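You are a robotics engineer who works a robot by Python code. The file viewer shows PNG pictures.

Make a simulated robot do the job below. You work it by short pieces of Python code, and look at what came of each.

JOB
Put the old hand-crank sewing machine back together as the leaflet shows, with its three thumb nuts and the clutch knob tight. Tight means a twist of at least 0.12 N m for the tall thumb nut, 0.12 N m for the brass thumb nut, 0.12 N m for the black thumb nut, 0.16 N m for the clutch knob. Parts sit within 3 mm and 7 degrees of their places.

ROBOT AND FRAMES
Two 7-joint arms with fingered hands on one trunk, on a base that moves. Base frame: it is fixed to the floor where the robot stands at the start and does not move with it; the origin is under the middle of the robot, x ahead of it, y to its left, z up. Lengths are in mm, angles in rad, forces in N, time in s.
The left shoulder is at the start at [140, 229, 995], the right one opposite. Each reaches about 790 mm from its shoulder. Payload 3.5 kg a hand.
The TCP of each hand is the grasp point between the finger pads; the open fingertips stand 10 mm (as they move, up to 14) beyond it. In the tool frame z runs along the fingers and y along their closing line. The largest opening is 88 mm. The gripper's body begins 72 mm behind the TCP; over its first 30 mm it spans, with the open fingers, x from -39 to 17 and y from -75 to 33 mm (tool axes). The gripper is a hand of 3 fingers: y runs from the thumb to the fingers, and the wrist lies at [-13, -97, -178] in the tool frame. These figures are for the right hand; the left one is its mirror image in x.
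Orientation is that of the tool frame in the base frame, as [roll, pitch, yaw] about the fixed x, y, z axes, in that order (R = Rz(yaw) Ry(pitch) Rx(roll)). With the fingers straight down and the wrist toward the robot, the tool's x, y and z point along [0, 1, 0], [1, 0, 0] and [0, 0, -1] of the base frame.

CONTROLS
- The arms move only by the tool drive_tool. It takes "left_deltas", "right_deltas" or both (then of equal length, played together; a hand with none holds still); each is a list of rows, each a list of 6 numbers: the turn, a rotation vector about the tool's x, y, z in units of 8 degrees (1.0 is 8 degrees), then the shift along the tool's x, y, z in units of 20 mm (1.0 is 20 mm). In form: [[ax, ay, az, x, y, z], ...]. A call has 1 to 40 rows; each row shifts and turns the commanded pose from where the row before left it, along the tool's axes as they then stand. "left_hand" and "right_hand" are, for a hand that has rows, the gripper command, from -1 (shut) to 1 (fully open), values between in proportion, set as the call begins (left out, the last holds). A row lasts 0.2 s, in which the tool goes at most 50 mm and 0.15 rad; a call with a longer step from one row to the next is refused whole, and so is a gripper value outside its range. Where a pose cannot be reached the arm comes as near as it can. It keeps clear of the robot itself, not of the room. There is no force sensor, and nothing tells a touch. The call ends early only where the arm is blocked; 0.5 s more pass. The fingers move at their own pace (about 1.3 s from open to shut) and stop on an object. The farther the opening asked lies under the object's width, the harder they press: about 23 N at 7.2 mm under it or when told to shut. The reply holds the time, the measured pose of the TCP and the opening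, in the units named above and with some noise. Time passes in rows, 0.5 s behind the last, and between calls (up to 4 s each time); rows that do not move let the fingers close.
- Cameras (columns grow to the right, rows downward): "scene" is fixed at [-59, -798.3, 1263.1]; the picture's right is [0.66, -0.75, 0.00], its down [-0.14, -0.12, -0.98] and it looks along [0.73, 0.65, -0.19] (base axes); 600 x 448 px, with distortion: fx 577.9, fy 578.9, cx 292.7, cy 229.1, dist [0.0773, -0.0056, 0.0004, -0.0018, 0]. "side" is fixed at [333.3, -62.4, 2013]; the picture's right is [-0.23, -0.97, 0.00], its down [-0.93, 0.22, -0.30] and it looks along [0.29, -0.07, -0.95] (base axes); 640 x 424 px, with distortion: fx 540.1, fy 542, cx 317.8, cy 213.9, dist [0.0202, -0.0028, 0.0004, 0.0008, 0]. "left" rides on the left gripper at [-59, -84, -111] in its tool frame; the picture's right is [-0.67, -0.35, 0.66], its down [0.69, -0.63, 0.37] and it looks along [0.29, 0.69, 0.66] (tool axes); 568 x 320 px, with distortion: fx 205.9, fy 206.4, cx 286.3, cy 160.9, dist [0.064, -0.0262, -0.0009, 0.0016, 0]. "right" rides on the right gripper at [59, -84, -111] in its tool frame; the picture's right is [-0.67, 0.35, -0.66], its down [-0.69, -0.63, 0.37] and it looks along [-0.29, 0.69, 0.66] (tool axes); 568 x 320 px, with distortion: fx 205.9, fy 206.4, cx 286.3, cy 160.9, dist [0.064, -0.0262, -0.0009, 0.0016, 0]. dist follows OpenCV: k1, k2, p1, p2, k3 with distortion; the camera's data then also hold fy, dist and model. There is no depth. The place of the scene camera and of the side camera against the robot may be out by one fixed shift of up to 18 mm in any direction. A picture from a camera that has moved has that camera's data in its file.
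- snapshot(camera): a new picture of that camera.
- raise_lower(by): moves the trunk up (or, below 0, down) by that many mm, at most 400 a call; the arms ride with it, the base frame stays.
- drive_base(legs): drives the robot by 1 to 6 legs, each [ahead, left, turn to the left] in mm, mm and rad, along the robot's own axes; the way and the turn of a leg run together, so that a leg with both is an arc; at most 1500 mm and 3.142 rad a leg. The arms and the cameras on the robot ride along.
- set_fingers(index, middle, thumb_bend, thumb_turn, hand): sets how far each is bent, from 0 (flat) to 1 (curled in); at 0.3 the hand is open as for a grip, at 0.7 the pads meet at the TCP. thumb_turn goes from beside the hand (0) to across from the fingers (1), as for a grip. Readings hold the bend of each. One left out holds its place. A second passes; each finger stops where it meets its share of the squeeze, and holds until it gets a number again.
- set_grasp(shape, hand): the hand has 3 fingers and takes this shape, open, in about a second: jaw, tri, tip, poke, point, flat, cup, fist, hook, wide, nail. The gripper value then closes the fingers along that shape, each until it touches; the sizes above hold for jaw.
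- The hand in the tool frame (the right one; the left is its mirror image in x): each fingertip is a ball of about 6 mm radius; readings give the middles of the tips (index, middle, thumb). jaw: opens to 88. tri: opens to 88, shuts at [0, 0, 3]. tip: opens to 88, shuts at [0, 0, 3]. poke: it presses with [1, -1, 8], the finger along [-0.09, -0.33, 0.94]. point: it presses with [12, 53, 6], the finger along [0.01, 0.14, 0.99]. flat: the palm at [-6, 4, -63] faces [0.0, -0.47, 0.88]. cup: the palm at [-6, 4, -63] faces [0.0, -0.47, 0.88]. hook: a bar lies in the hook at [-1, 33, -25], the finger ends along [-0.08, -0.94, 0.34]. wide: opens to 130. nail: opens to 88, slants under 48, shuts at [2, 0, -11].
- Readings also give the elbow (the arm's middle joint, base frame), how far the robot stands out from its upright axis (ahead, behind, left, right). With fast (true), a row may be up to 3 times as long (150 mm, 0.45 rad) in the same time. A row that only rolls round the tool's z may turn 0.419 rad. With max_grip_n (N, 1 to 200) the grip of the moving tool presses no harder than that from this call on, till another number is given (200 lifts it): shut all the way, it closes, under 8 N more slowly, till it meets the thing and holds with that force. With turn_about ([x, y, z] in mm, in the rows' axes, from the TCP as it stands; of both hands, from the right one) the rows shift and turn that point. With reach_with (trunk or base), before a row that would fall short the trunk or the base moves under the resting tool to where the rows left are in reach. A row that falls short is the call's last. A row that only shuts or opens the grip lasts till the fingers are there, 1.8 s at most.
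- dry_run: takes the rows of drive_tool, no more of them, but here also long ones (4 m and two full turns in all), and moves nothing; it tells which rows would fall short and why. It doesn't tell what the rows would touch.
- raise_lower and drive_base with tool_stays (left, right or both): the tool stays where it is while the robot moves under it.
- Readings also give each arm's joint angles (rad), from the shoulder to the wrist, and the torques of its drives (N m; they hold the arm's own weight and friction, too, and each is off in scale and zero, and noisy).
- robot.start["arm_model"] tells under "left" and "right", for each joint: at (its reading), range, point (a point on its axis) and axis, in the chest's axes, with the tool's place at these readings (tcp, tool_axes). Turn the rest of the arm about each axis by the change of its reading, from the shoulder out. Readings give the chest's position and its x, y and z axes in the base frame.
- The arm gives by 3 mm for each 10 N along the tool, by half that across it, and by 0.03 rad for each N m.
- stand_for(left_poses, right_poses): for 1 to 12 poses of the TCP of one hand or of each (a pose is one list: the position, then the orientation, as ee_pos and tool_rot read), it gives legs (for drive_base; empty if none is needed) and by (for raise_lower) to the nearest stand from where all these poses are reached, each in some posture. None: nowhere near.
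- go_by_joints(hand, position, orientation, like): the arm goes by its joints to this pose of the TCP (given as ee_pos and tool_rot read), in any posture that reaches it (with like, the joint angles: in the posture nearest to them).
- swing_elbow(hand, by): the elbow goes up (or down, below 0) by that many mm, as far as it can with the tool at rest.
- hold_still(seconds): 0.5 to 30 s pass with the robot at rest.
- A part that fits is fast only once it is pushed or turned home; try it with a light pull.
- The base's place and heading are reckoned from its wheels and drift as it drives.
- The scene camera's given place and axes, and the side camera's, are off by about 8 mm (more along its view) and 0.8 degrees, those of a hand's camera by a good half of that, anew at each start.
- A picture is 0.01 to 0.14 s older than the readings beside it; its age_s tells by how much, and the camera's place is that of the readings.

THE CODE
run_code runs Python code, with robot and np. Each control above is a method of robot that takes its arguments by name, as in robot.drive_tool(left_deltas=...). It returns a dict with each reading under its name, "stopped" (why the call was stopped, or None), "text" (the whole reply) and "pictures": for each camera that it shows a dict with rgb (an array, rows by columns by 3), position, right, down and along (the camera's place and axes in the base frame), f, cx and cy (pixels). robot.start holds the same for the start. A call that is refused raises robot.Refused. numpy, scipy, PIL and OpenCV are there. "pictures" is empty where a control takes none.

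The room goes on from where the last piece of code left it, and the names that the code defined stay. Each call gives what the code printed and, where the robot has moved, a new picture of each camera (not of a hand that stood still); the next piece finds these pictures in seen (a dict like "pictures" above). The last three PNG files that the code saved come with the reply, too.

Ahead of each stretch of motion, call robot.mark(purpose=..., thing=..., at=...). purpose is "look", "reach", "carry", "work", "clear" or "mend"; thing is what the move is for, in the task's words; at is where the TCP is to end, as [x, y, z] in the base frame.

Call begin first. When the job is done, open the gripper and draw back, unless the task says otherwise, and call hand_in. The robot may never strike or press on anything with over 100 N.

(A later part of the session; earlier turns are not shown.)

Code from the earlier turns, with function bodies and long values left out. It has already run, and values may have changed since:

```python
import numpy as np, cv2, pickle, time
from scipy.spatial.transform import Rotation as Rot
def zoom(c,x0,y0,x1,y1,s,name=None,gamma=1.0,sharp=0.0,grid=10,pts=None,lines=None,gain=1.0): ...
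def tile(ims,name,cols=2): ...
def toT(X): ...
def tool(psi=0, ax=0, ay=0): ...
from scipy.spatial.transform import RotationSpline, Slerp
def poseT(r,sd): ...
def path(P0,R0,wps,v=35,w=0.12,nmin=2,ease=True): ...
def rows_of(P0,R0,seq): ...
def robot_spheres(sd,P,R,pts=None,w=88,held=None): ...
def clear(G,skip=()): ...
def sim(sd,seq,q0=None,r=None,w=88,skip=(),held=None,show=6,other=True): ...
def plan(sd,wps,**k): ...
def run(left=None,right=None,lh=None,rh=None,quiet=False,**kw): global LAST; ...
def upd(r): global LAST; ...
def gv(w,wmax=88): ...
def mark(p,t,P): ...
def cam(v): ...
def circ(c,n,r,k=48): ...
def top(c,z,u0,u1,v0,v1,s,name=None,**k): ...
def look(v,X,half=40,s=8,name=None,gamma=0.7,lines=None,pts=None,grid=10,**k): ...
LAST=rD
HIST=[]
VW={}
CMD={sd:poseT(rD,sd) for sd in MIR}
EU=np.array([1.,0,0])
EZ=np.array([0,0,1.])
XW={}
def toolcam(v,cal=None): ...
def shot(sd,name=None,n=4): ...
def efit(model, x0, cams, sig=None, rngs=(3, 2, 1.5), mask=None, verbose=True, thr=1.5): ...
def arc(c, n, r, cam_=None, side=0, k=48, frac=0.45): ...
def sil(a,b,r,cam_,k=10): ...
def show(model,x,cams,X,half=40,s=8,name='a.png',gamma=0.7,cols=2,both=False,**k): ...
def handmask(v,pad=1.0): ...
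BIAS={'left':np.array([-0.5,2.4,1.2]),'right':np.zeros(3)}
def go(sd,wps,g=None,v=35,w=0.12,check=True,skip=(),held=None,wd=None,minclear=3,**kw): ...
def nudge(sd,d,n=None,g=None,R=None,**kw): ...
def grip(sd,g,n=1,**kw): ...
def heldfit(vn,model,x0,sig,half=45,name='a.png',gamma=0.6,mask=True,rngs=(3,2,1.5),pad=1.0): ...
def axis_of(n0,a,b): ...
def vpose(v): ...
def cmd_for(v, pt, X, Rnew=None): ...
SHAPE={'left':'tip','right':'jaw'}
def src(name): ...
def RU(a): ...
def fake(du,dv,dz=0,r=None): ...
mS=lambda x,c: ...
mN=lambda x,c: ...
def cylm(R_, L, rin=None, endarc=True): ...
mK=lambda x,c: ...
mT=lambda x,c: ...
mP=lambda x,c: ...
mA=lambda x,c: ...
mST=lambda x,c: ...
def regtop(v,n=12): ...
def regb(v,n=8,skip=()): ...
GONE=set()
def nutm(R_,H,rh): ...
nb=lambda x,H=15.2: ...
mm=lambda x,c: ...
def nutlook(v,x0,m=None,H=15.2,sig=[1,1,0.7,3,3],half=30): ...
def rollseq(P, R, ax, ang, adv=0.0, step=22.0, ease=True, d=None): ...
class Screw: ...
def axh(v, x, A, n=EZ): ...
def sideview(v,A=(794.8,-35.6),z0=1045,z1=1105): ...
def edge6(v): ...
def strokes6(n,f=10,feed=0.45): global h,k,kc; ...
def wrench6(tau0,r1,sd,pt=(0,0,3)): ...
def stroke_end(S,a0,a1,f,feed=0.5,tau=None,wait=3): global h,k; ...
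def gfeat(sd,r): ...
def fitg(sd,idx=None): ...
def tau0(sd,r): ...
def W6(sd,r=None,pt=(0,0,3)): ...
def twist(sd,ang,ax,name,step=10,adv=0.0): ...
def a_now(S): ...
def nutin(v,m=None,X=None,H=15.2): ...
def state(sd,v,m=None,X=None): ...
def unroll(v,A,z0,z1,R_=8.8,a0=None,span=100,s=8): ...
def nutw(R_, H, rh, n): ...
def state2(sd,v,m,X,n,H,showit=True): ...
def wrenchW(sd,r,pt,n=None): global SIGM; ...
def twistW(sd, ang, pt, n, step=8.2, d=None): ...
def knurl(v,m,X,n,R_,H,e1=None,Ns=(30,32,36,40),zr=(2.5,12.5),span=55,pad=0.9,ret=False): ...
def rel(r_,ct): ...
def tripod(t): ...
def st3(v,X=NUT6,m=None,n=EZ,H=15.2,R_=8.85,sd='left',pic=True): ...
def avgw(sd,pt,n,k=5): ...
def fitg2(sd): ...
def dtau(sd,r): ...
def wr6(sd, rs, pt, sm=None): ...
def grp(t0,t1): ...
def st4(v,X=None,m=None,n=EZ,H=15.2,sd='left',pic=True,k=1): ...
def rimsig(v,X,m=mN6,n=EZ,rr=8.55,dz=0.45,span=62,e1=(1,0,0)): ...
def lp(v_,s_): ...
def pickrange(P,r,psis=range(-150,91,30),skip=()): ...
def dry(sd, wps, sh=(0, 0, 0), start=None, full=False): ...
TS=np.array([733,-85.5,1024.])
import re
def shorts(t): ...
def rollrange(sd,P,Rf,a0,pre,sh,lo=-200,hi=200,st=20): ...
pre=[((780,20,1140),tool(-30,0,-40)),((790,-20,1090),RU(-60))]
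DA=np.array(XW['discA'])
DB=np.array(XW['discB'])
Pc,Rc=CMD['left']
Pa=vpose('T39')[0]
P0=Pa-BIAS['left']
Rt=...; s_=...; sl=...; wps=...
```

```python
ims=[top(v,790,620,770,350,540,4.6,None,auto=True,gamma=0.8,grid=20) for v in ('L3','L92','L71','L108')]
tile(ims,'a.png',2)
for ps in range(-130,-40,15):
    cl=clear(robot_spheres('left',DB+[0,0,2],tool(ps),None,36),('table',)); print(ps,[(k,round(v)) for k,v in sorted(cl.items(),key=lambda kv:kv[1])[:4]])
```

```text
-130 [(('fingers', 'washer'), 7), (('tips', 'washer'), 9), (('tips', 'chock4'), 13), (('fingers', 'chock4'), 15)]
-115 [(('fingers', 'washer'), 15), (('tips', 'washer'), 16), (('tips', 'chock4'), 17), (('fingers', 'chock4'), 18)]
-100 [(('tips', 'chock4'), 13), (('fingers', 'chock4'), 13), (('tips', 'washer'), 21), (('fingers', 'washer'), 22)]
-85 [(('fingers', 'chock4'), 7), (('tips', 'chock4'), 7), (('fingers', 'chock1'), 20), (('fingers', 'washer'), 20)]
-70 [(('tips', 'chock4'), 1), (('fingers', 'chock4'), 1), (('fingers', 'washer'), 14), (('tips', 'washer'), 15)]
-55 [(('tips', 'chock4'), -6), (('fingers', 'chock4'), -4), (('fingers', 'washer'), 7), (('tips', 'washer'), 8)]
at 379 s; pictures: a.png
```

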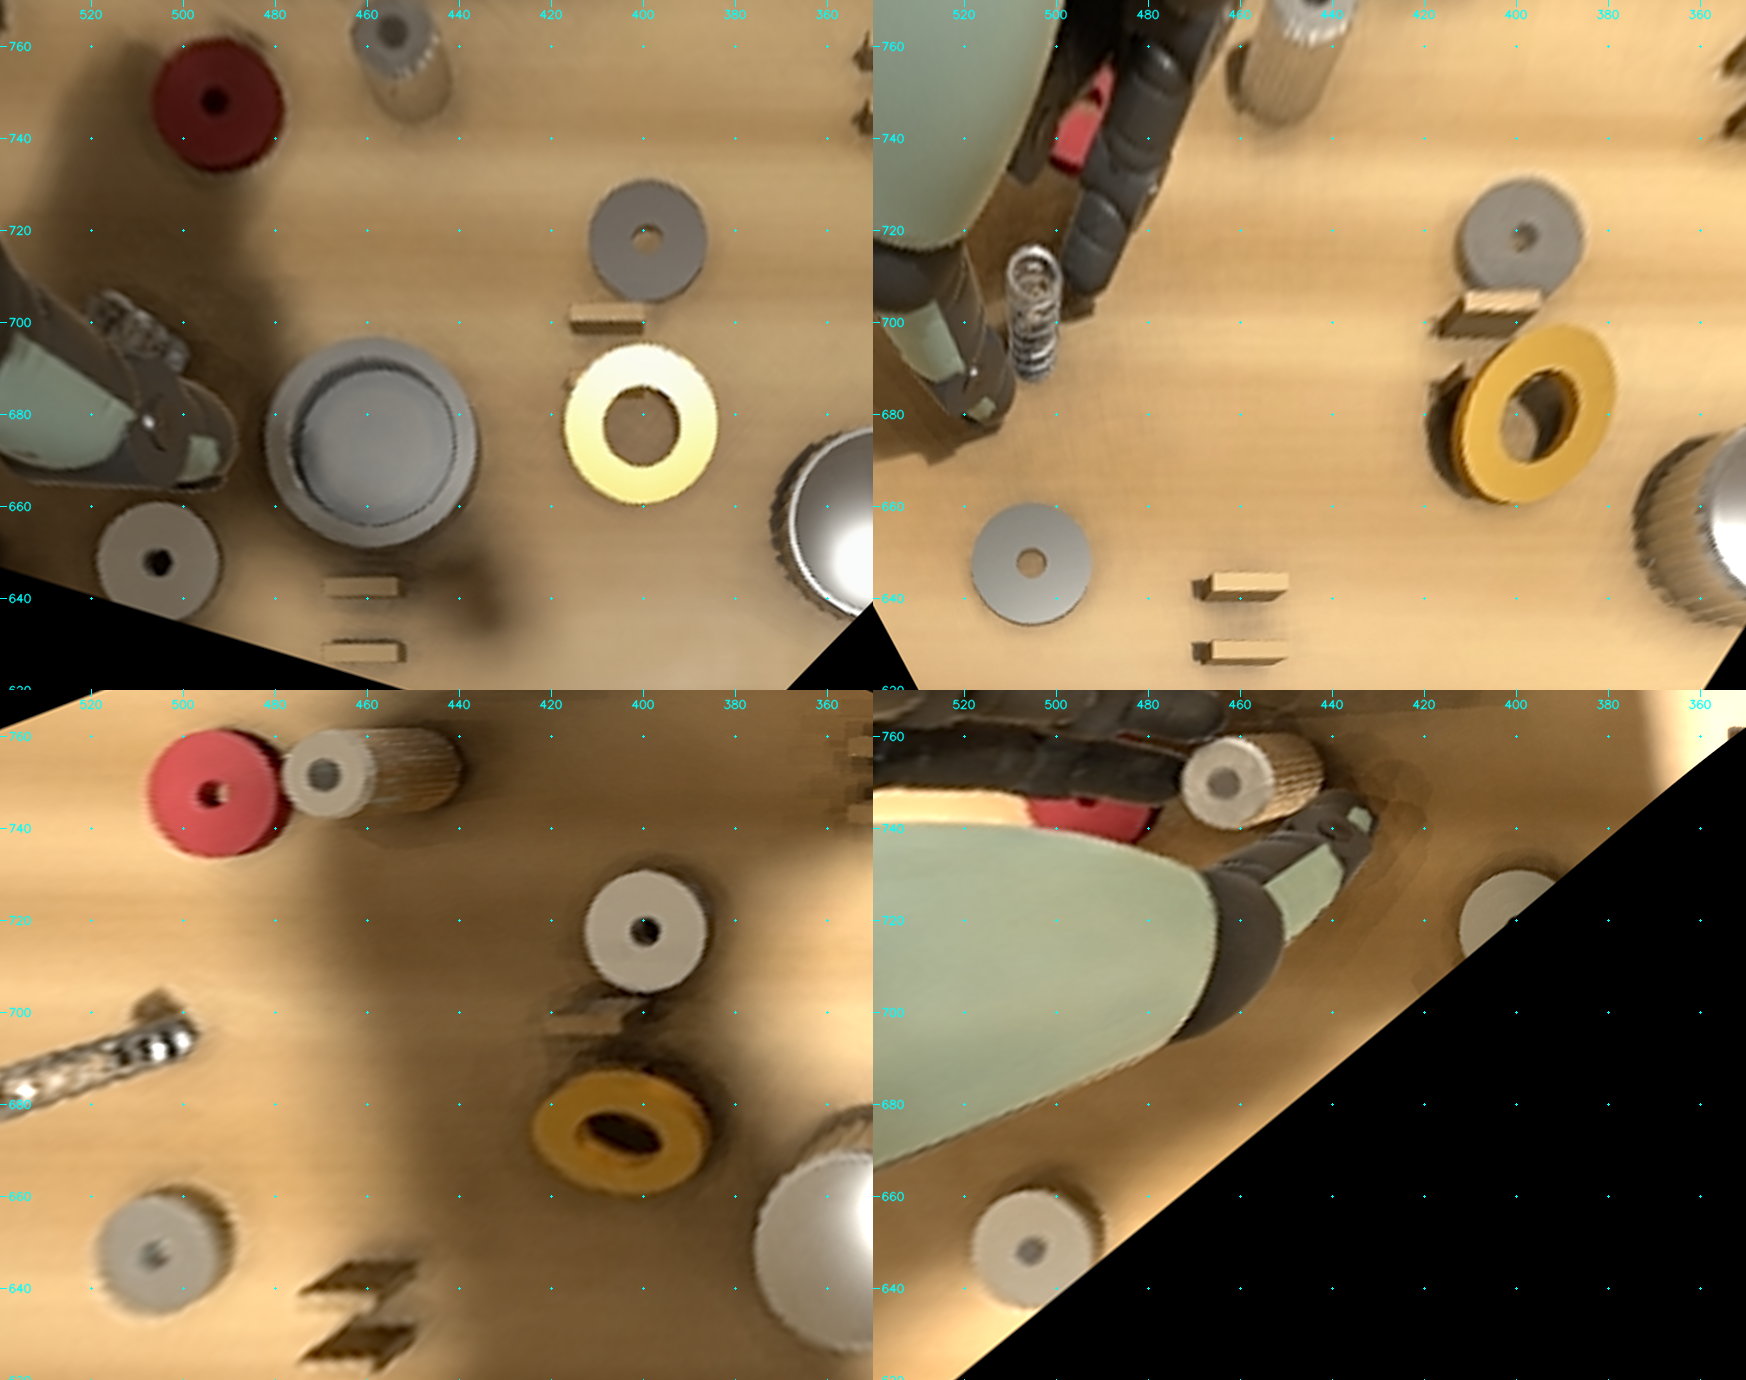

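```python
Rt=tool(-100); sl=Slerp([0,1],Rot.from_matrix([Rc,Rt]))
wps=[(Pa+[0,3,28],sl(0.06).as_matrix()),(np.array([760,120,1075]),sl(0.5).as_matrix()),(np.array([725,340,920]),sl(0.92).as_matrix()),(DB+[0,0,42],Rt)]
s0=[(0.5*(Pc+P0),Rc),(P0,Rc),(P0,Rc),(P0,Rc)]; s_=path(P0,Rc,[(P-BIAS['left'],R) for P,R in wps],v=42,w=0.13)
q,wo,Q=sim('left',[(P+BIAS['left'],R) for P,R in s_],w=56,skip=('topstud',),show=8)
t=robot.dry_run(left_deltas=rows_of(*CMD['left'],s0+s_))['text']; print(t[:200])
if 'every row' in t and min(v[0] for k,v in wo.items() if k!=('upper','chest'))>8:
    mark('clear','tall thumb nut',Pa+[0,3,28])
    run(left=s0+s_[:1],lh=gv(56),quiet=True); print(LAST['left_fingertips'])
    mark('reach','tension disc',DB+[0,0,3])
    run(left=s_[1:])
    upd(robot.set_grasp(shape='nail',hand='left')); SHAPE['left']='nail'; print(LAST['left_fingertips'],LAST['left_width'])
    regb('M0')
```

```text
left 16 rows ikerr 0.0 q [ 0.41  0.55  0.3   1.39  2.3  -2.75 -0.52] elbow [474. 420. 956.] | upper/chest 5@1, tips/nut6 11@2, fingers/nut6 13@2, tips/table 36@15, tips/chock4 37@15, tips/knob 38@15, tips/washer 38@15, fingers/knob 39@15
every row is in reach
left fingertips at the last pose, as now bent (base frame): [[801.0, 126.0, 828.0], [816.0, 141.0, 881.0], [808.0, 145.0, 834.0]]
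NOTE ["left joints allow a turn about the tool's z of: [0.524, -1.222]"]
[[-0.1, 35.0, 2.7], [6.7, -3.5, -41.2], [-0.4, -33.7, 2.5]]
NOTE ["left joints allow a turn about the tool's z of: [2.967, -2.793]"]
left P [719.5 398.6 833.3] err [-0.4  0.2  2.6] rot [-0.1  0.2 -0.2] w 54.4 q [ 0.37  0.71  0.1   1.44  2.24 -2.39 -0.71] elb [464. 462. 975.] stop None
[[-0.4, 49.9, 2.7], [7.2, -2.6, -40.4], [0.5, -49.0, 1.4]] 81.5
M0 ee-cmd [-0.4  0.1  2.6] cam-cmd [-1.2  0.6  1.9] rot [-0.03  0.27 -0.14]
M0 leaflet patches 0
M0 [-0.17 -0.33  0.13] [718.99 398.44 833.09]
at 386 s; pictures: scene, left, side
```

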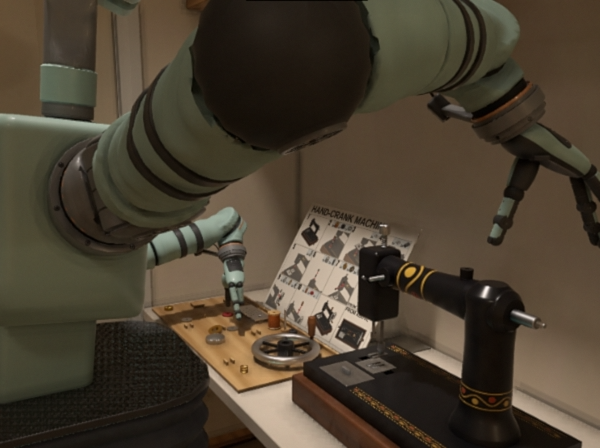

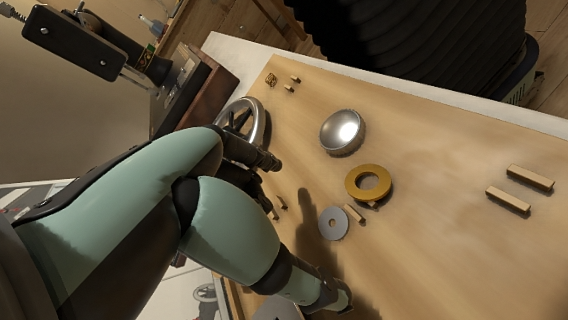

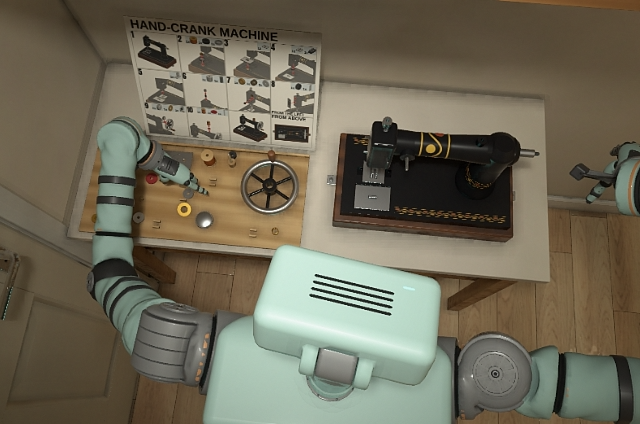

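```python
Pn,Rn=cmd_for('M0',(0.5,-0.3,0),DB+[0,0,12],tool(-100))
s_=path(*CMD['left'],[(Pn,Rn)],nmin=4)
r=run(left=s_,lh=gv(35)); print(r['left_fingertips'],r['left_bend'])
regb('M1',12)
c=cam('M1'); P,R=vpose('M1'); t=np.array(LAST['left_fingertips'])
print('disc in tool',R.T@(DB-P))
look(c,DB,50,9,'a.png',0.6,[circ(DB,EZ,12.94,40),circ(DB,EZ,3.1,20)],{'i':P+R@t[0],'t':P+R@t[2]});
```

```text
NOTE ["left joints allow a turn about the tool's z of: [2.967, -2.443]"]
left P [715.7 400.  801.8] err [-2.5  1.2  1.7] rot [-0.1  0.5 -0.3] w 38.7 q [ 0.35  0.65  0.13  1.37  2.13 -2.37 -0.81] elb [460. 449. 961.] stop None
[[-1.3, 23.6, -10.4], [7.2, -2.6, -40.4], [-1.4, -24.9, -11.5]] [0.61, 0.93, 0.39, 1.0]
M1 ee-cmd [-2.5  1.2  1.7] cam-cmd [-3.3  1.8  0. ] rot [-0.12  0.54 -0.32]
M1 leaflet patches 0
M1 [ 0.35 -0.16  0.25] [715.61 400.11 801.21]
disc in tool [ 2.32  0.68 10.69]
at 389 s; pictures: scene, left, side, a.png
```

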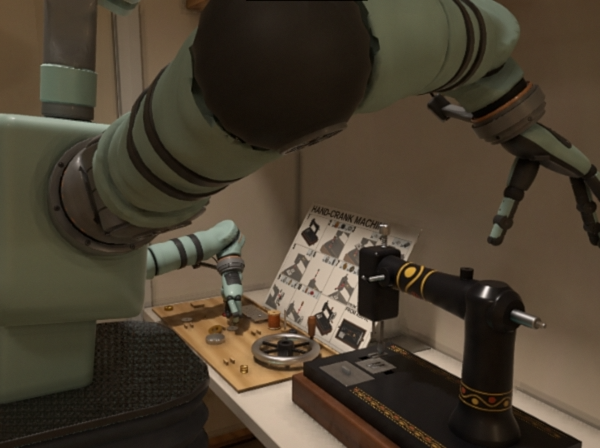

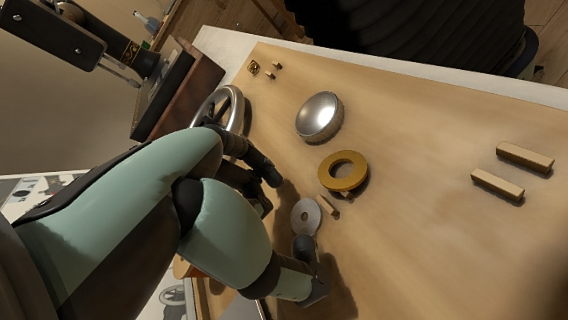

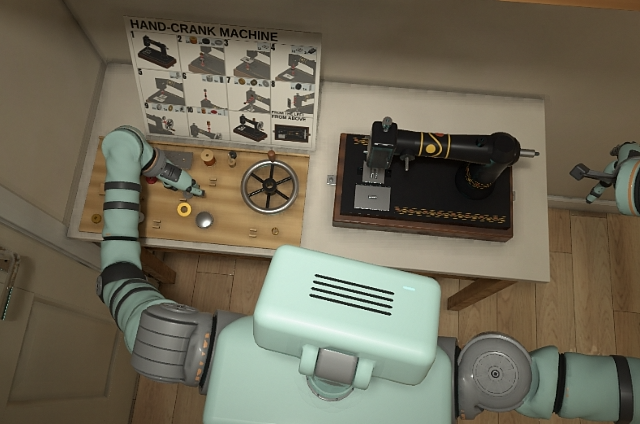

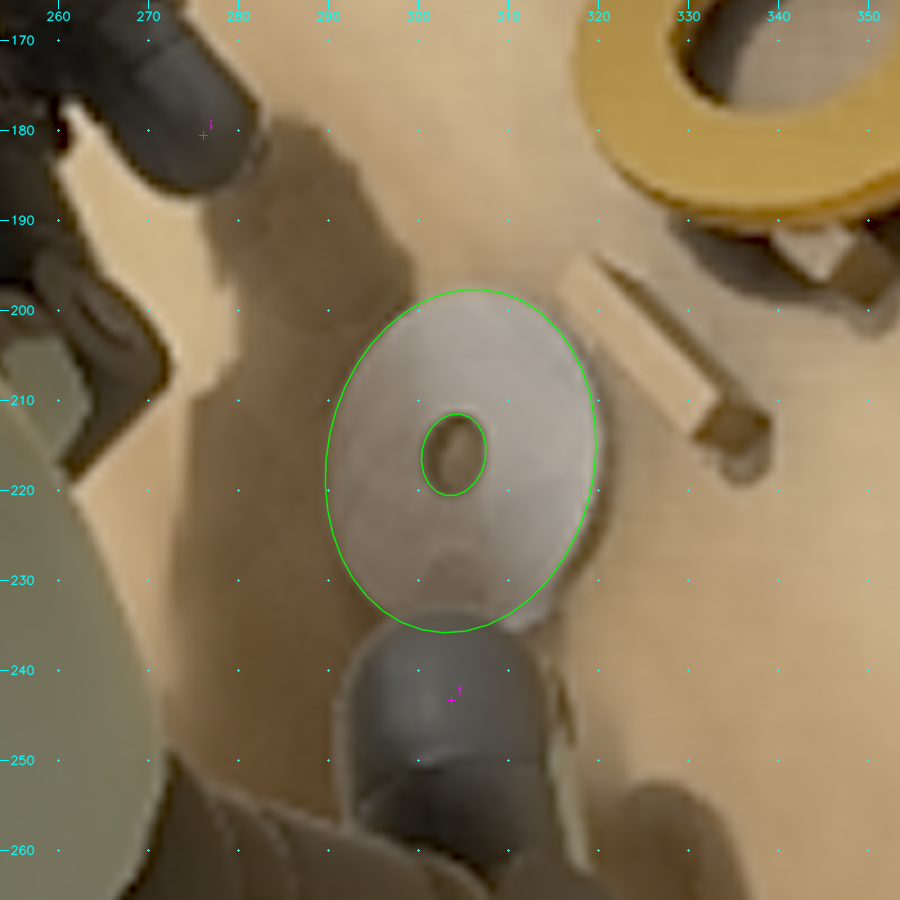

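```python
fitg2('left')
def Fz(sd='left',pt=(0,0,0),k=1):
    rs=[LAST]+[upd(robot.hold_still(seconds=0.5)) for i in range(k-1)]
    w=wr6(sd,rs,pt,[.05,.05,.05])[0]; return (poseT(LAST,sd)[1]@w[:3]).round(1)
print('free',Fz())
Pn,Rn=cmd_for('M1',(-1.6,-0.6,-11),np.r_[DB[:2],788+4.5],tool(-100))
P,R=CMD['left']
r=run(left=[(np.r_[Pn[:2],P[2]-7],Rn),(Pn+[0,0,5],Rn),(Pn,Rn)]); print(r['left_fingertips'],r['left_bend'],'F',Fz(pt=(0,0,-5)))
shot('left','M2',12); c=cam('M2'); c['mask']=handmask('M2',0.7)
mD=lambda x,c:[circ(x[:3],EZ,12.94,48),circ(x[:3],EZ,3.1,20)]
x=efit(mD,DB,[c],[2,2,1.0],(3,2,1.5)); P,R=vpose('M2'); t=np.array(LAST['left_fingertips'])
print('disc in tool',R.T@(x-P))
look(c,DB,50,9,'a.png',0.6,mD(x,c),{'i':P+R@t[0],'t':P+R@t[2]});
```

```text
99 rms [0.31 0.3  0.15 0.19 0.04 0.04 0.03] scale [0.95 1.   0.98 1.   1.05 1.03 0.99] +- [0.03 0.03 0.03 0.03 0.04 0.04 0.05] zero [ 0.42  0.24  0.06 -0.16 -0.01 -0.   -0.05]
free [ 0.4 -0.  -0.2]
NOTE ["left joints allow a turn about the tool's z of: [2.967, -2.269]"]
left P [718.5 397.3 782.9] err [-3.2  0.4  2.5] rot [-0.1  0.3  0. ] w 34.7 q [ 0.36  0.6   0.16  1.33  2.04 -2.34 -0.88] elb [462. 438. 955.] stop None
[[-0.3, 22.5, -11.1], [6.7, -3.4, -39.6], [-1.3, -24.0, -12.0]] [0.65, 0.93, 0.43, 1.0] F [1.3 0.3 2.9]
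M2 ee-cmd [-3.2  0.4  2.5] cam-cmd [-3.8  0.6  2. ] rot [-0.08  0.05  0.01]
fit [717.27 399.41 790.42] +- [0.28 0.48 0.61] n 62 med px 0.12
disc in tool [-1.21 -1.89 -7.76]
at 391 s; pictures: scene, left, side, a.png
```

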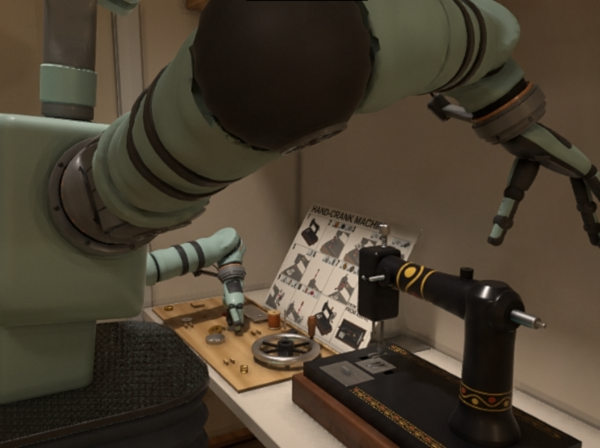

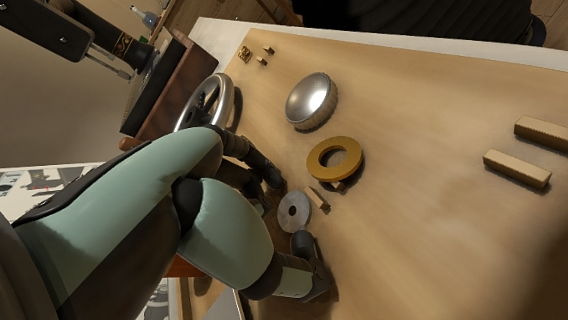

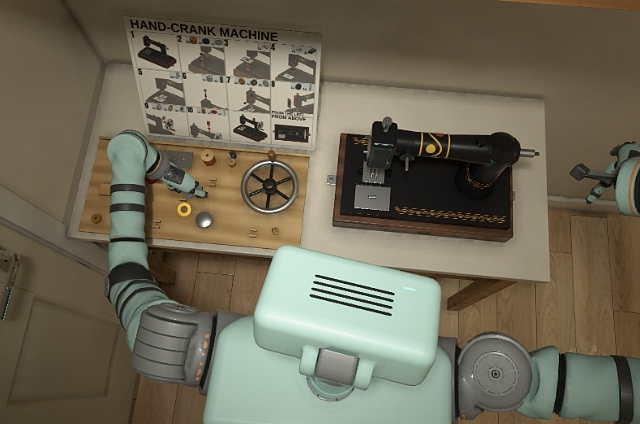

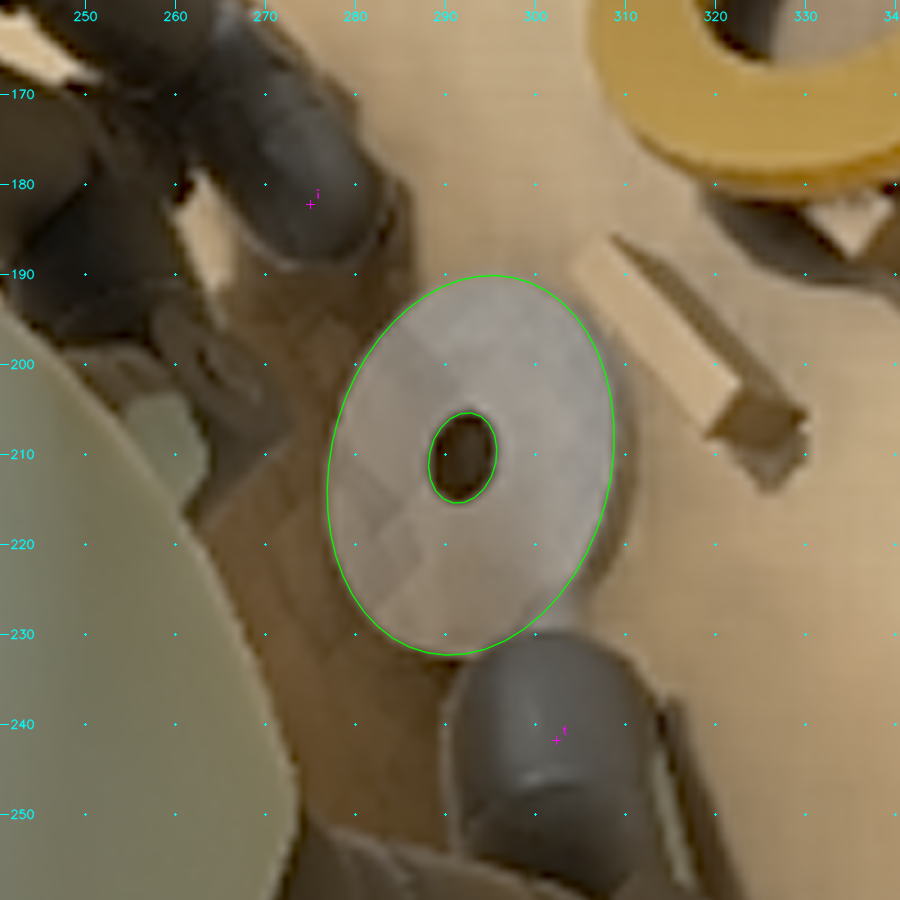

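```python
P,R=CMD['left']
nudge('left',R@np.array([0,-0.8,1.3]),n=1,quiet=True); print(Fz(pt=(0,0,-5)))
r=grip('left',-1,1,max_grip_n=5,quiet=True); print(r['left_width'],r['clock'],Fz(pt=(0,0,-5)))
shot('left','M3',8)
mark('carry','tension disc',(750,-85.5,1024))
r=nudge('left',[0,0,16],n=2); print(r['left_fingertips'])
shot('left','M4',12)
tile([zoom(toolcam(v),255,170,335,260,9,None,0.6) for v in ('M3','M4')],'a.png',2)
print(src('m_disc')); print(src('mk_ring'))
```

```text
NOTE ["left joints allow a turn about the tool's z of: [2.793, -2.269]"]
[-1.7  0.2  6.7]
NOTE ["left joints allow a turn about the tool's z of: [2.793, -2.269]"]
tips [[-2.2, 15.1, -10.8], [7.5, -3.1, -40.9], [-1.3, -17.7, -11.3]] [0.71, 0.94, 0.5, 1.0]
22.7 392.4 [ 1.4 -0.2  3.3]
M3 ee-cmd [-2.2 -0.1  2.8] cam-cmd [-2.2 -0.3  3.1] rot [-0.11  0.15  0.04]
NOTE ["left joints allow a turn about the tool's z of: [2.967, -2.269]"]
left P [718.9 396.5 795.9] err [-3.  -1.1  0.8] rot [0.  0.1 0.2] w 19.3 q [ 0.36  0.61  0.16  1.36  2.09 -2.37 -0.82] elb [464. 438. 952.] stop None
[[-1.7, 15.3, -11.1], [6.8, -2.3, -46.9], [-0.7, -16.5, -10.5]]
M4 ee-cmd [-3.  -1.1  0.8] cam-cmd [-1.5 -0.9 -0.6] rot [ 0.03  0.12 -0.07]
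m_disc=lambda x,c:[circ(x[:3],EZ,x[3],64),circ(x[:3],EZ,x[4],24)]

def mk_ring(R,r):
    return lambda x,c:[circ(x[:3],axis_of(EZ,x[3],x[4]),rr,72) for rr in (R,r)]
at 393 s; pictures: scene, left, side, a.png
```

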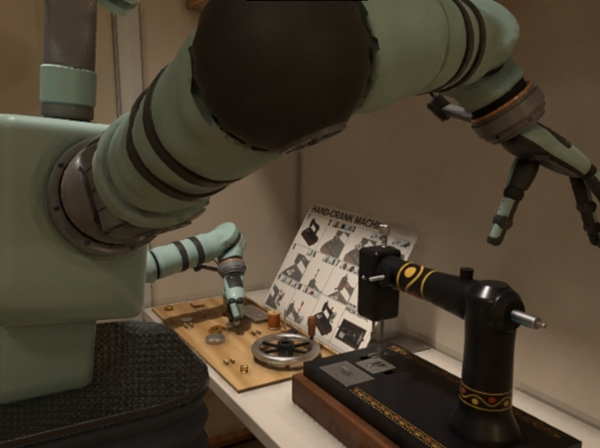

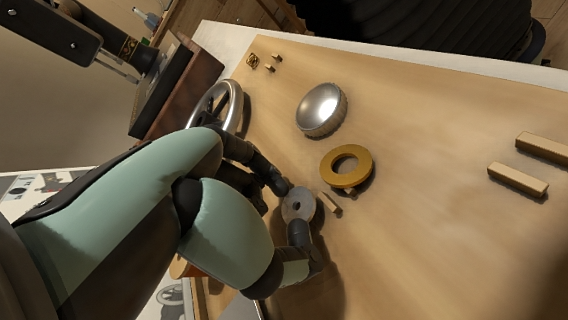

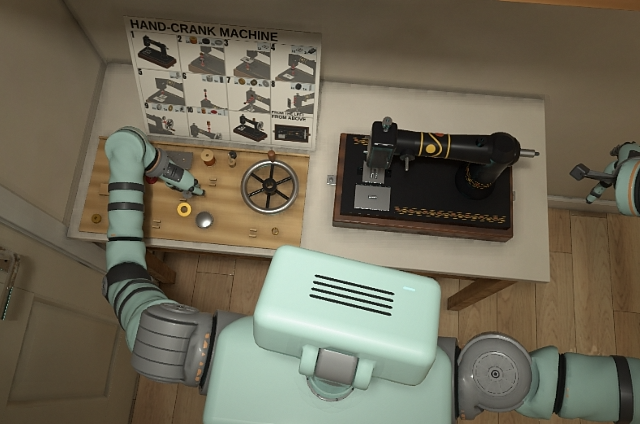

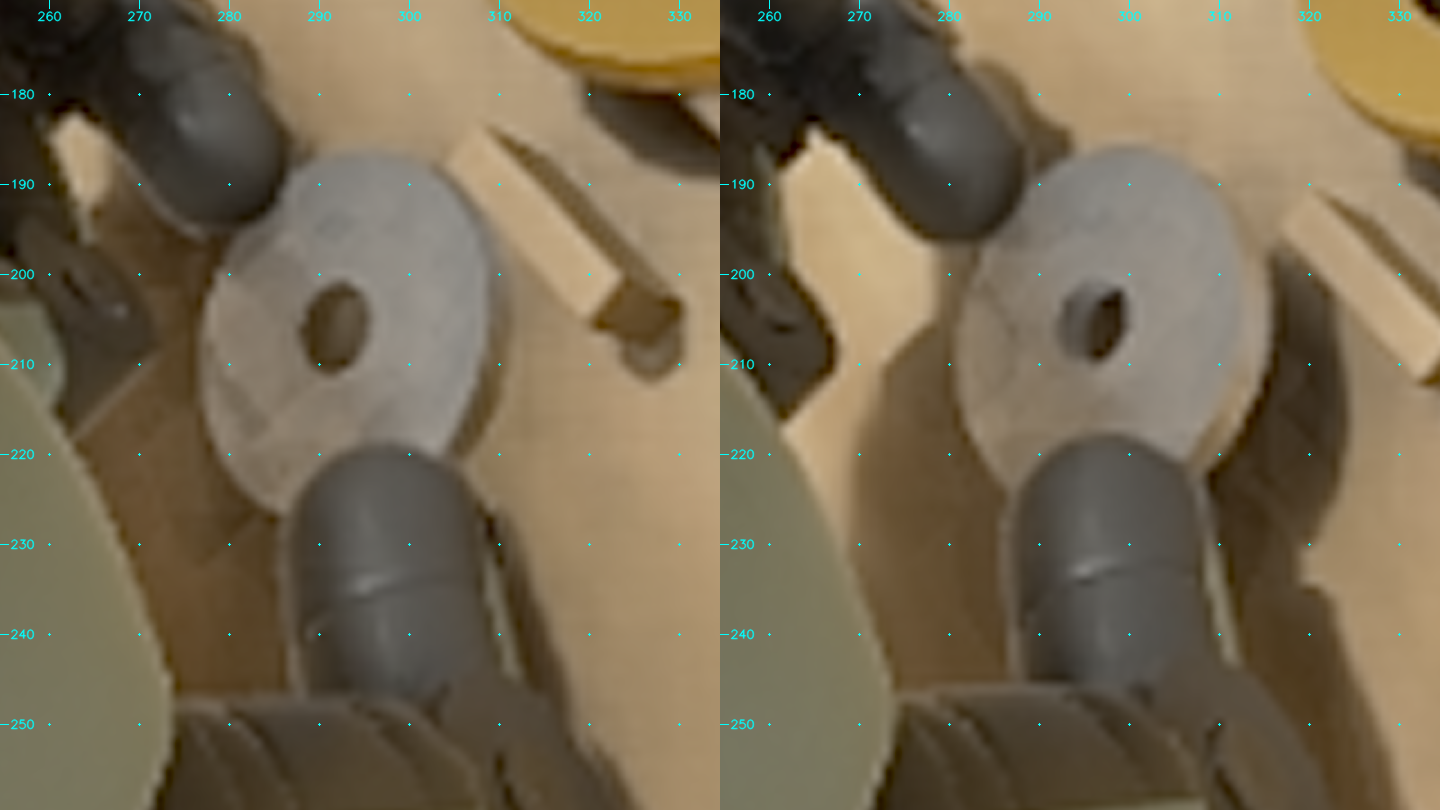

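```python
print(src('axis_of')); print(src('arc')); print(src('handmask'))
def mDh(R_,rh,H):
    def m(x,c):
        n=axis_of(EZ,x[3],x[4]); x0=np.array(x[:3])
        return [arc(x0,n,R_,c,-1),arc(x0,n,R_,c,1),circ(x0,n,rh,24),arc(x0+H*n,n,R_,c,1,frac=0.3)]
    return m
mDk=mDh(12.94,3.1,2.5)
shot('left','M5',24)
for v in ('M3','M4','M5'):
    x=heldfit(v,mDk,[-1.5,-0.7,-7.5 if v=='M3' else -5,0,0],[3,3,3,15,15],half=36,pad=0.9,name='a.png',rngs=(4,3,2,1.5))
```

```text
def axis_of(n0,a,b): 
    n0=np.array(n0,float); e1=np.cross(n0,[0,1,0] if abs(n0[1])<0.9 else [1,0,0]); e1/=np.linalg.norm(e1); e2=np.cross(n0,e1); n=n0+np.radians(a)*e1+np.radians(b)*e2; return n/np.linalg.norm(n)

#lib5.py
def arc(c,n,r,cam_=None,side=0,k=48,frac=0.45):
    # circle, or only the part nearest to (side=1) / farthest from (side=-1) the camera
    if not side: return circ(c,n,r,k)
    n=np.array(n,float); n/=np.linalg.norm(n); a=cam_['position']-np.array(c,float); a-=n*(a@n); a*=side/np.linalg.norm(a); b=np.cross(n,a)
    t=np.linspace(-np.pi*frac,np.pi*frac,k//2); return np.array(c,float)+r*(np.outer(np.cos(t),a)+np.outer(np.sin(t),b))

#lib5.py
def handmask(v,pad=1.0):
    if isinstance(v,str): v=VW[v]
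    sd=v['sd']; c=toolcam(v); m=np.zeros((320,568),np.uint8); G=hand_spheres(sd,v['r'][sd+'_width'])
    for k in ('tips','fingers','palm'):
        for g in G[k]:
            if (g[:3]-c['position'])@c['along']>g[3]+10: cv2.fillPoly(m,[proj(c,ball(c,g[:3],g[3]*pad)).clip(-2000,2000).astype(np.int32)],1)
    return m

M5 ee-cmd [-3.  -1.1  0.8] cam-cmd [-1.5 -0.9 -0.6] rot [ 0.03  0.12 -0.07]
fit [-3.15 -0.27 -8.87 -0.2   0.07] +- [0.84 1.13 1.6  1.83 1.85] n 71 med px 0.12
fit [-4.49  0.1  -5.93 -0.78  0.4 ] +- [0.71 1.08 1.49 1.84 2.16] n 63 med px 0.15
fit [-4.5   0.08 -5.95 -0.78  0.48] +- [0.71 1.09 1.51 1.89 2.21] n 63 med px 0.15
at 393 s; pictures: a.png
```

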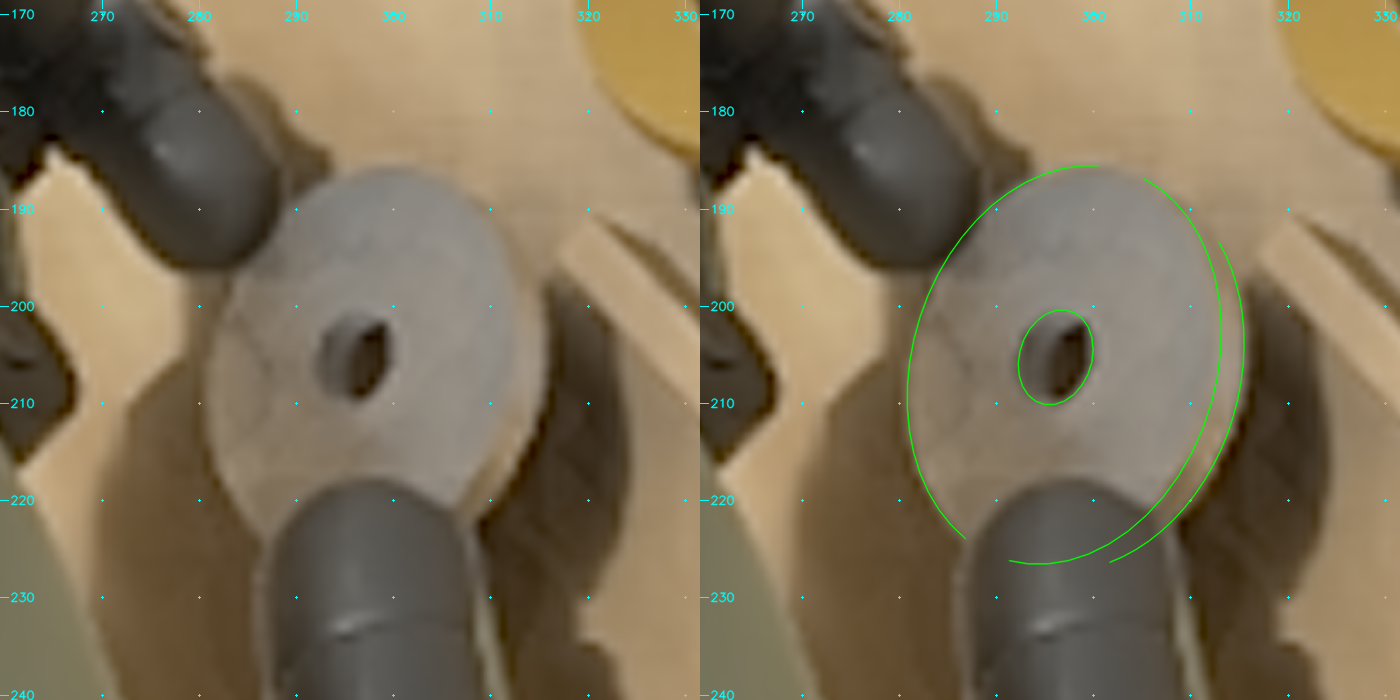

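```python
r=upd(robot.hold_still(seconds=0.7)); print(r['left_width'],r['left_fingertips'])
shot('left','M6',16); xD=heldfit('M6',mDk,x,[3,3,3,15,15],half=36,pad=0.9)
# tension stud: x = boss face centre (u,v,z), length, boss radius
def mTS(x,c):
    B=np.array(x[:3]); T=B-[x[3],0,0]
    return [circ(B,EU,x[4],48)]+sil(B-[1,0,0],T+[1.2,0,0],3.0,c,14)+[arc(T+[0.2,0,0],EU,2.2,c,-1 if (c['position']-T)[0]<0 else 1,16)]
vs=['L122','L125','L102','L100','T23','T28','T30']
cs=[cam(v) for v in vs]
xT=efit(mTS,[757,-85.5,1024,31,15],cs,[3,3,3,3,2],(4,3,2,1.5))
show(mTS,xT,cs,xT[:3]-[15,0,0],40,5.5,'b.png',cols=4,gamma=0.55)
for v,c in zip(vs,cs):
    y=efit(mTS,xT,[c],[2,2,0.2,0.1,0.1],(3,2,1.5),verbose=False); print(v,VW[v].get('dP'),(y-xT).round(1))
```

```text
19.4 [[-1.7, 15.3, -11.1], [6.9, -3.2, -45.7], [-1.0, -17.0, -11.7]]
M6 ee-cmd [-2.8 -0.8  0.4] cam-cmd [-1.3 -0.6 -1.1] rot [ 0.06  0.15 -0.07]
fit [-4.71 -0.17 -6.56 -1.11  1.66] +- [0.74 1.14 1.58 1.79 2.01] n 63 med px 0.18
fit [ 754.72  -85.38 1024.68   27.     14.88] +- [0.07 0.09 0.25 0.12 0.09] n 581 med px 0.24
L122 [-0.68 -0.01  0.03] [ 0.1  0.1 -0.  -0.   0. ]
L125 [-0.04 -0.27  0.11] [ 0.1 -0.   0.  -0.   0. ]
L102 [-0.72 -0.02  0.18] [-0.  -0.1 -0.   0.  -0. ]
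L100 [-0.6   0.28  0.07] [-0.1  0.3  0.   0.  -0. ]
T23 None [ 0.3 -0.3 -0.  -0.  -0. ]
T28 None [-0.5 -0.1 -0.   0.   0. ]
T30 None [-0.2  0.4 -0.   0.  -0. ]
at 394 s; pictures: scene, side, a.png, b.png
```

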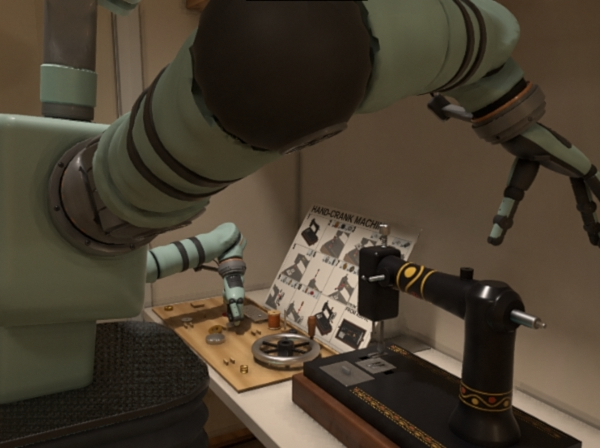

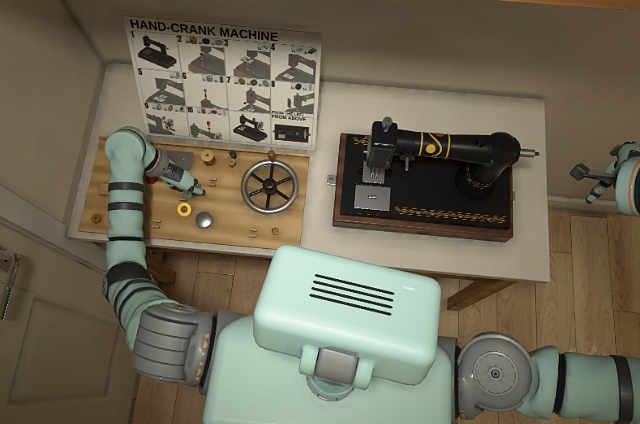

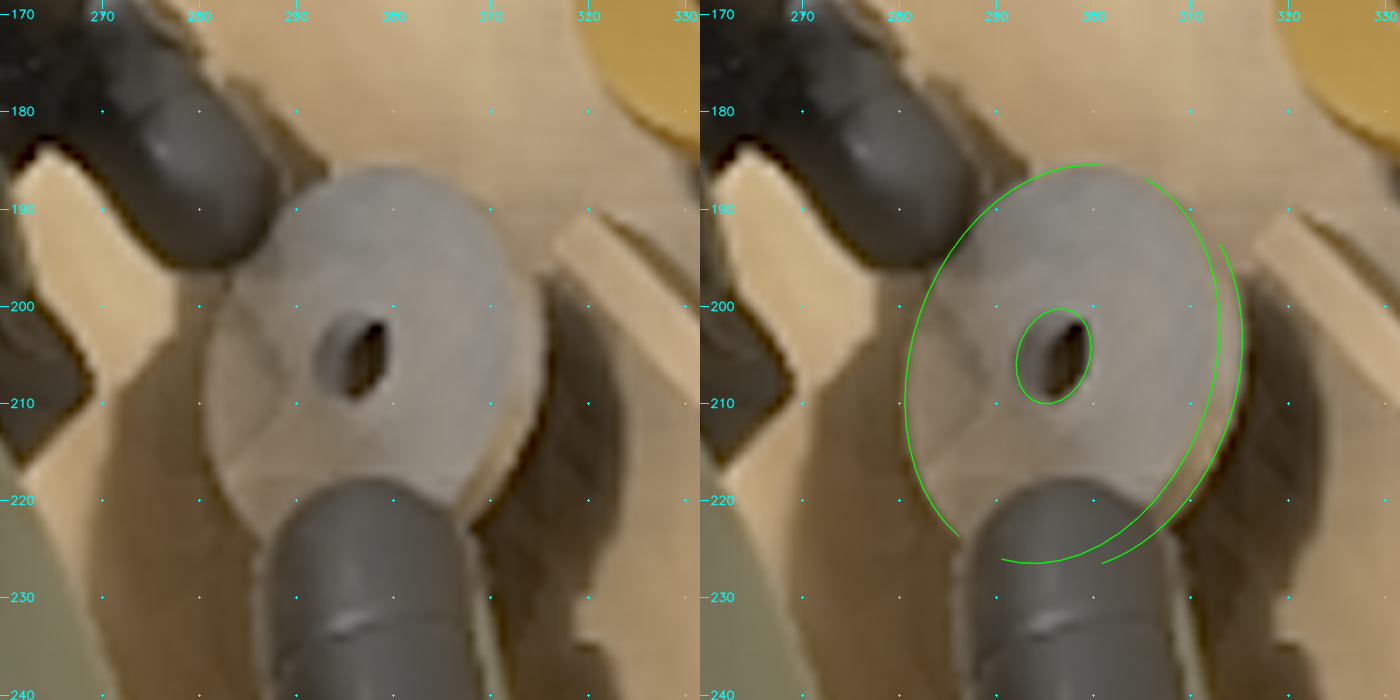

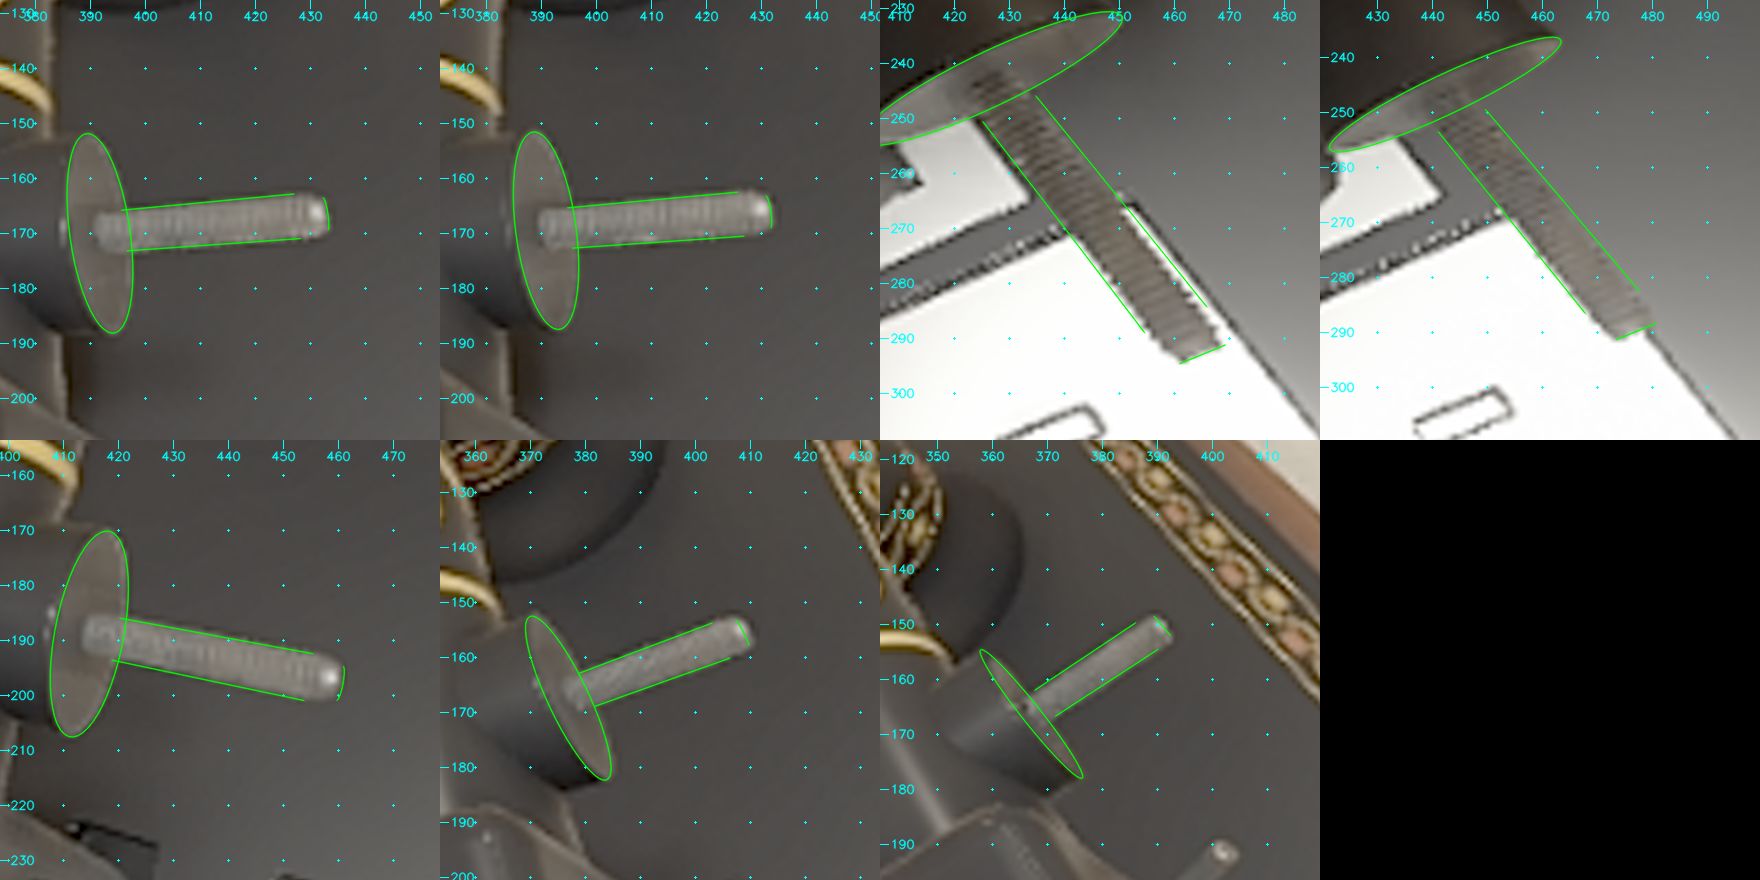

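```python
TB=xT[:3].copy(); TT=TB-[xT[3],0,0]; GONE.add('discB')
hD=np.array([-4.5,0.15,-6.0]); hF=hD+[0,0,2.5]   # centre of the disc's front face in the tool
held=np.array([[*hD,13.5]])
Rc=CMD['left'][1]
for a in (-20,-40):
    Rt=RU(a); sl=Slerp([0,1],Rot.from_matrix([Rc,Rt])); Pe=TT-[17,0,0]-Rt@hF
    wps=[(np.array([718,392,850]),sl(0.03).as_matrix()),(np.array([720,200,965]),sl(0.45).as_matrix()),(np.array([700,10,1020]),sl(0.88).as_matrix()),(Pe,Rt)]
    s_=plan('left',[(P-BIAS['left'],R) for P,R in wps],v=40,w=0.13)
    q,wo,Q=sim('left',[(P+BIAS['left'],R) for P,R in s_],w=26,held=held,skip=('table',),show=8)
    print(robot.dry_run(left_deltas=rows_of(*CMD['left'],s_+[(s_[-1][0]+[46,0,0],Rt)]))['text'][:150])
```

```text
left 17 rows ikerr 0.1 q [ 1.21  0.06 -1.2   1.91  0.99 -2.35 -0.43] elbow [ 620.  197. 1051.] | upper/chest 1@16, held/tens 3@16, tips/tens 12@16, fingers/tens 17@16, held/washer 20@0, held/chock4 21@0, tips/chock4 25@0, tips/washer 27@0
every row is in reach
left fingertips at the last pose, as now bent (base frame): [[678.0, -332.0, 1011.0], [645.0, -323.0, 1031.0], [680.0, -323.0, 1
left 16 rows ikerr 0.1 q [ 0.92  0.05 -1.09  2.01  0.51 -2.01 -0.65] elbow [576. 219. 984.] | held/tens 3@15, upper/chest 5@15, tips/tens 9@14, fingers/tens 14@14, held/washer 20@0, held/chock4 22@0, tips/chock4 25@0, tips/washer 27@0
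every row is in reach
left fingertips at the last pose, as now bent (base frame): [[677.0, -336.0, 1014.0], [646.0, -321.0, 1034.0], [682.0, -317.0, 1
at 394 s; pictures: scene, side
```

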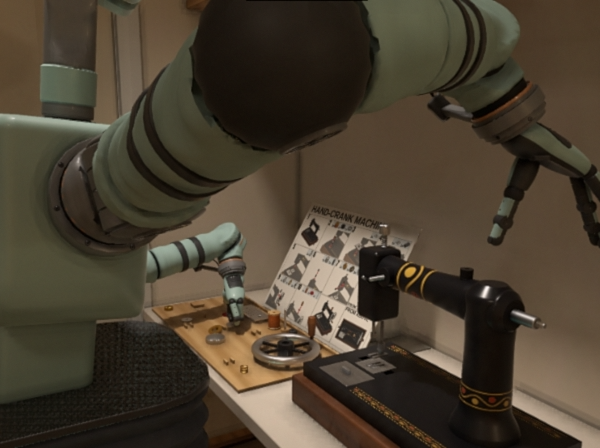

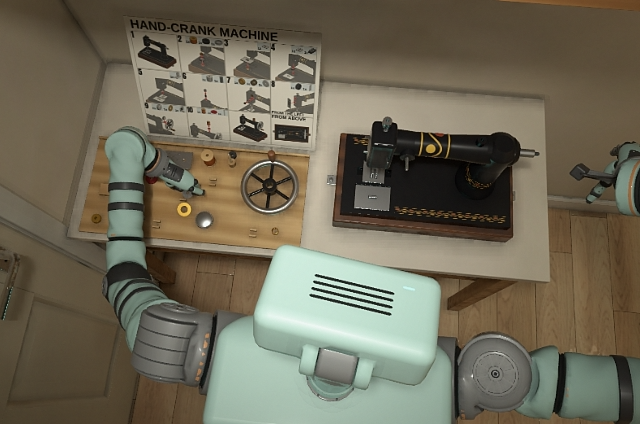

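```python
Rt=RU(-30); sl=Slerp([0,1],Rot.from_matrix([Rc,Rt])); Pe=TT-[17,0,0]-Rt@hF
wps=[(np.array([718,392,850]),sl(0.03).as_matrix()),(np.array([720,200,965]),sl(0.45).as_matrix()),(np.array([700,10,1020]),sl(0.88).as_matrix()),(Pe,Rt)]
r=go('left',wps,v=40,w=0.13,held=np.array([[*hD,12]]),skip=('table',),wd=26,minclear=2)
shot('left','M7',16); print(r['left_width'],r['left_fingertips'])
xD=heldfit('M7',mDk,xD,[3,3,3,15,15],half=36,pad=0.9,name='b.png')
c=cam('M7'); show(mTS,xT,[c],TT,50,8,'a.png',both=True,gamma=0.55)
```

```text
left 17 rows ikerr 0.0 q [ 1.07  0.06 -1.14  1.96  0.75 -2.2  -0.53] elbow [ 602.  210. 1018.] | upper/chest 3@16, held/tens 4@16, tips/tens 10@15, fingers/tens 16@15
NOTE ["left joints allow a turn about the tool's z of: [0.524, -2.618]"]
left P [ 716.2  -89.8 1026. ] err [-0.2 -0.   0.7] rot [-0.  -0.1 -0.1] w 0.0 q [ 1.12  0.08 -1.18  1.98  0.79 -2.22 -0.46] elb [ 615.  208. 1029.] stop None
M7 ee-cmd [-0.2 -0.   0.7] cam-cmd [0.9 1.4 0.7] rot [ 0.03 -0.11  0.07]
0.0 [[-2.3, 2.9, -10.3], [6.9, -3.2, -45.7], [-2.1, -6.5, -12.0]]
fit [-4.49 -0.72 -6.64  3.4  -6.8 ] +- [ 1.71  1.77  2.31  6.07 12.06] n 12 med px 0.24
at 398 s; pictures: scene, left, side, b.png, a.png
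```

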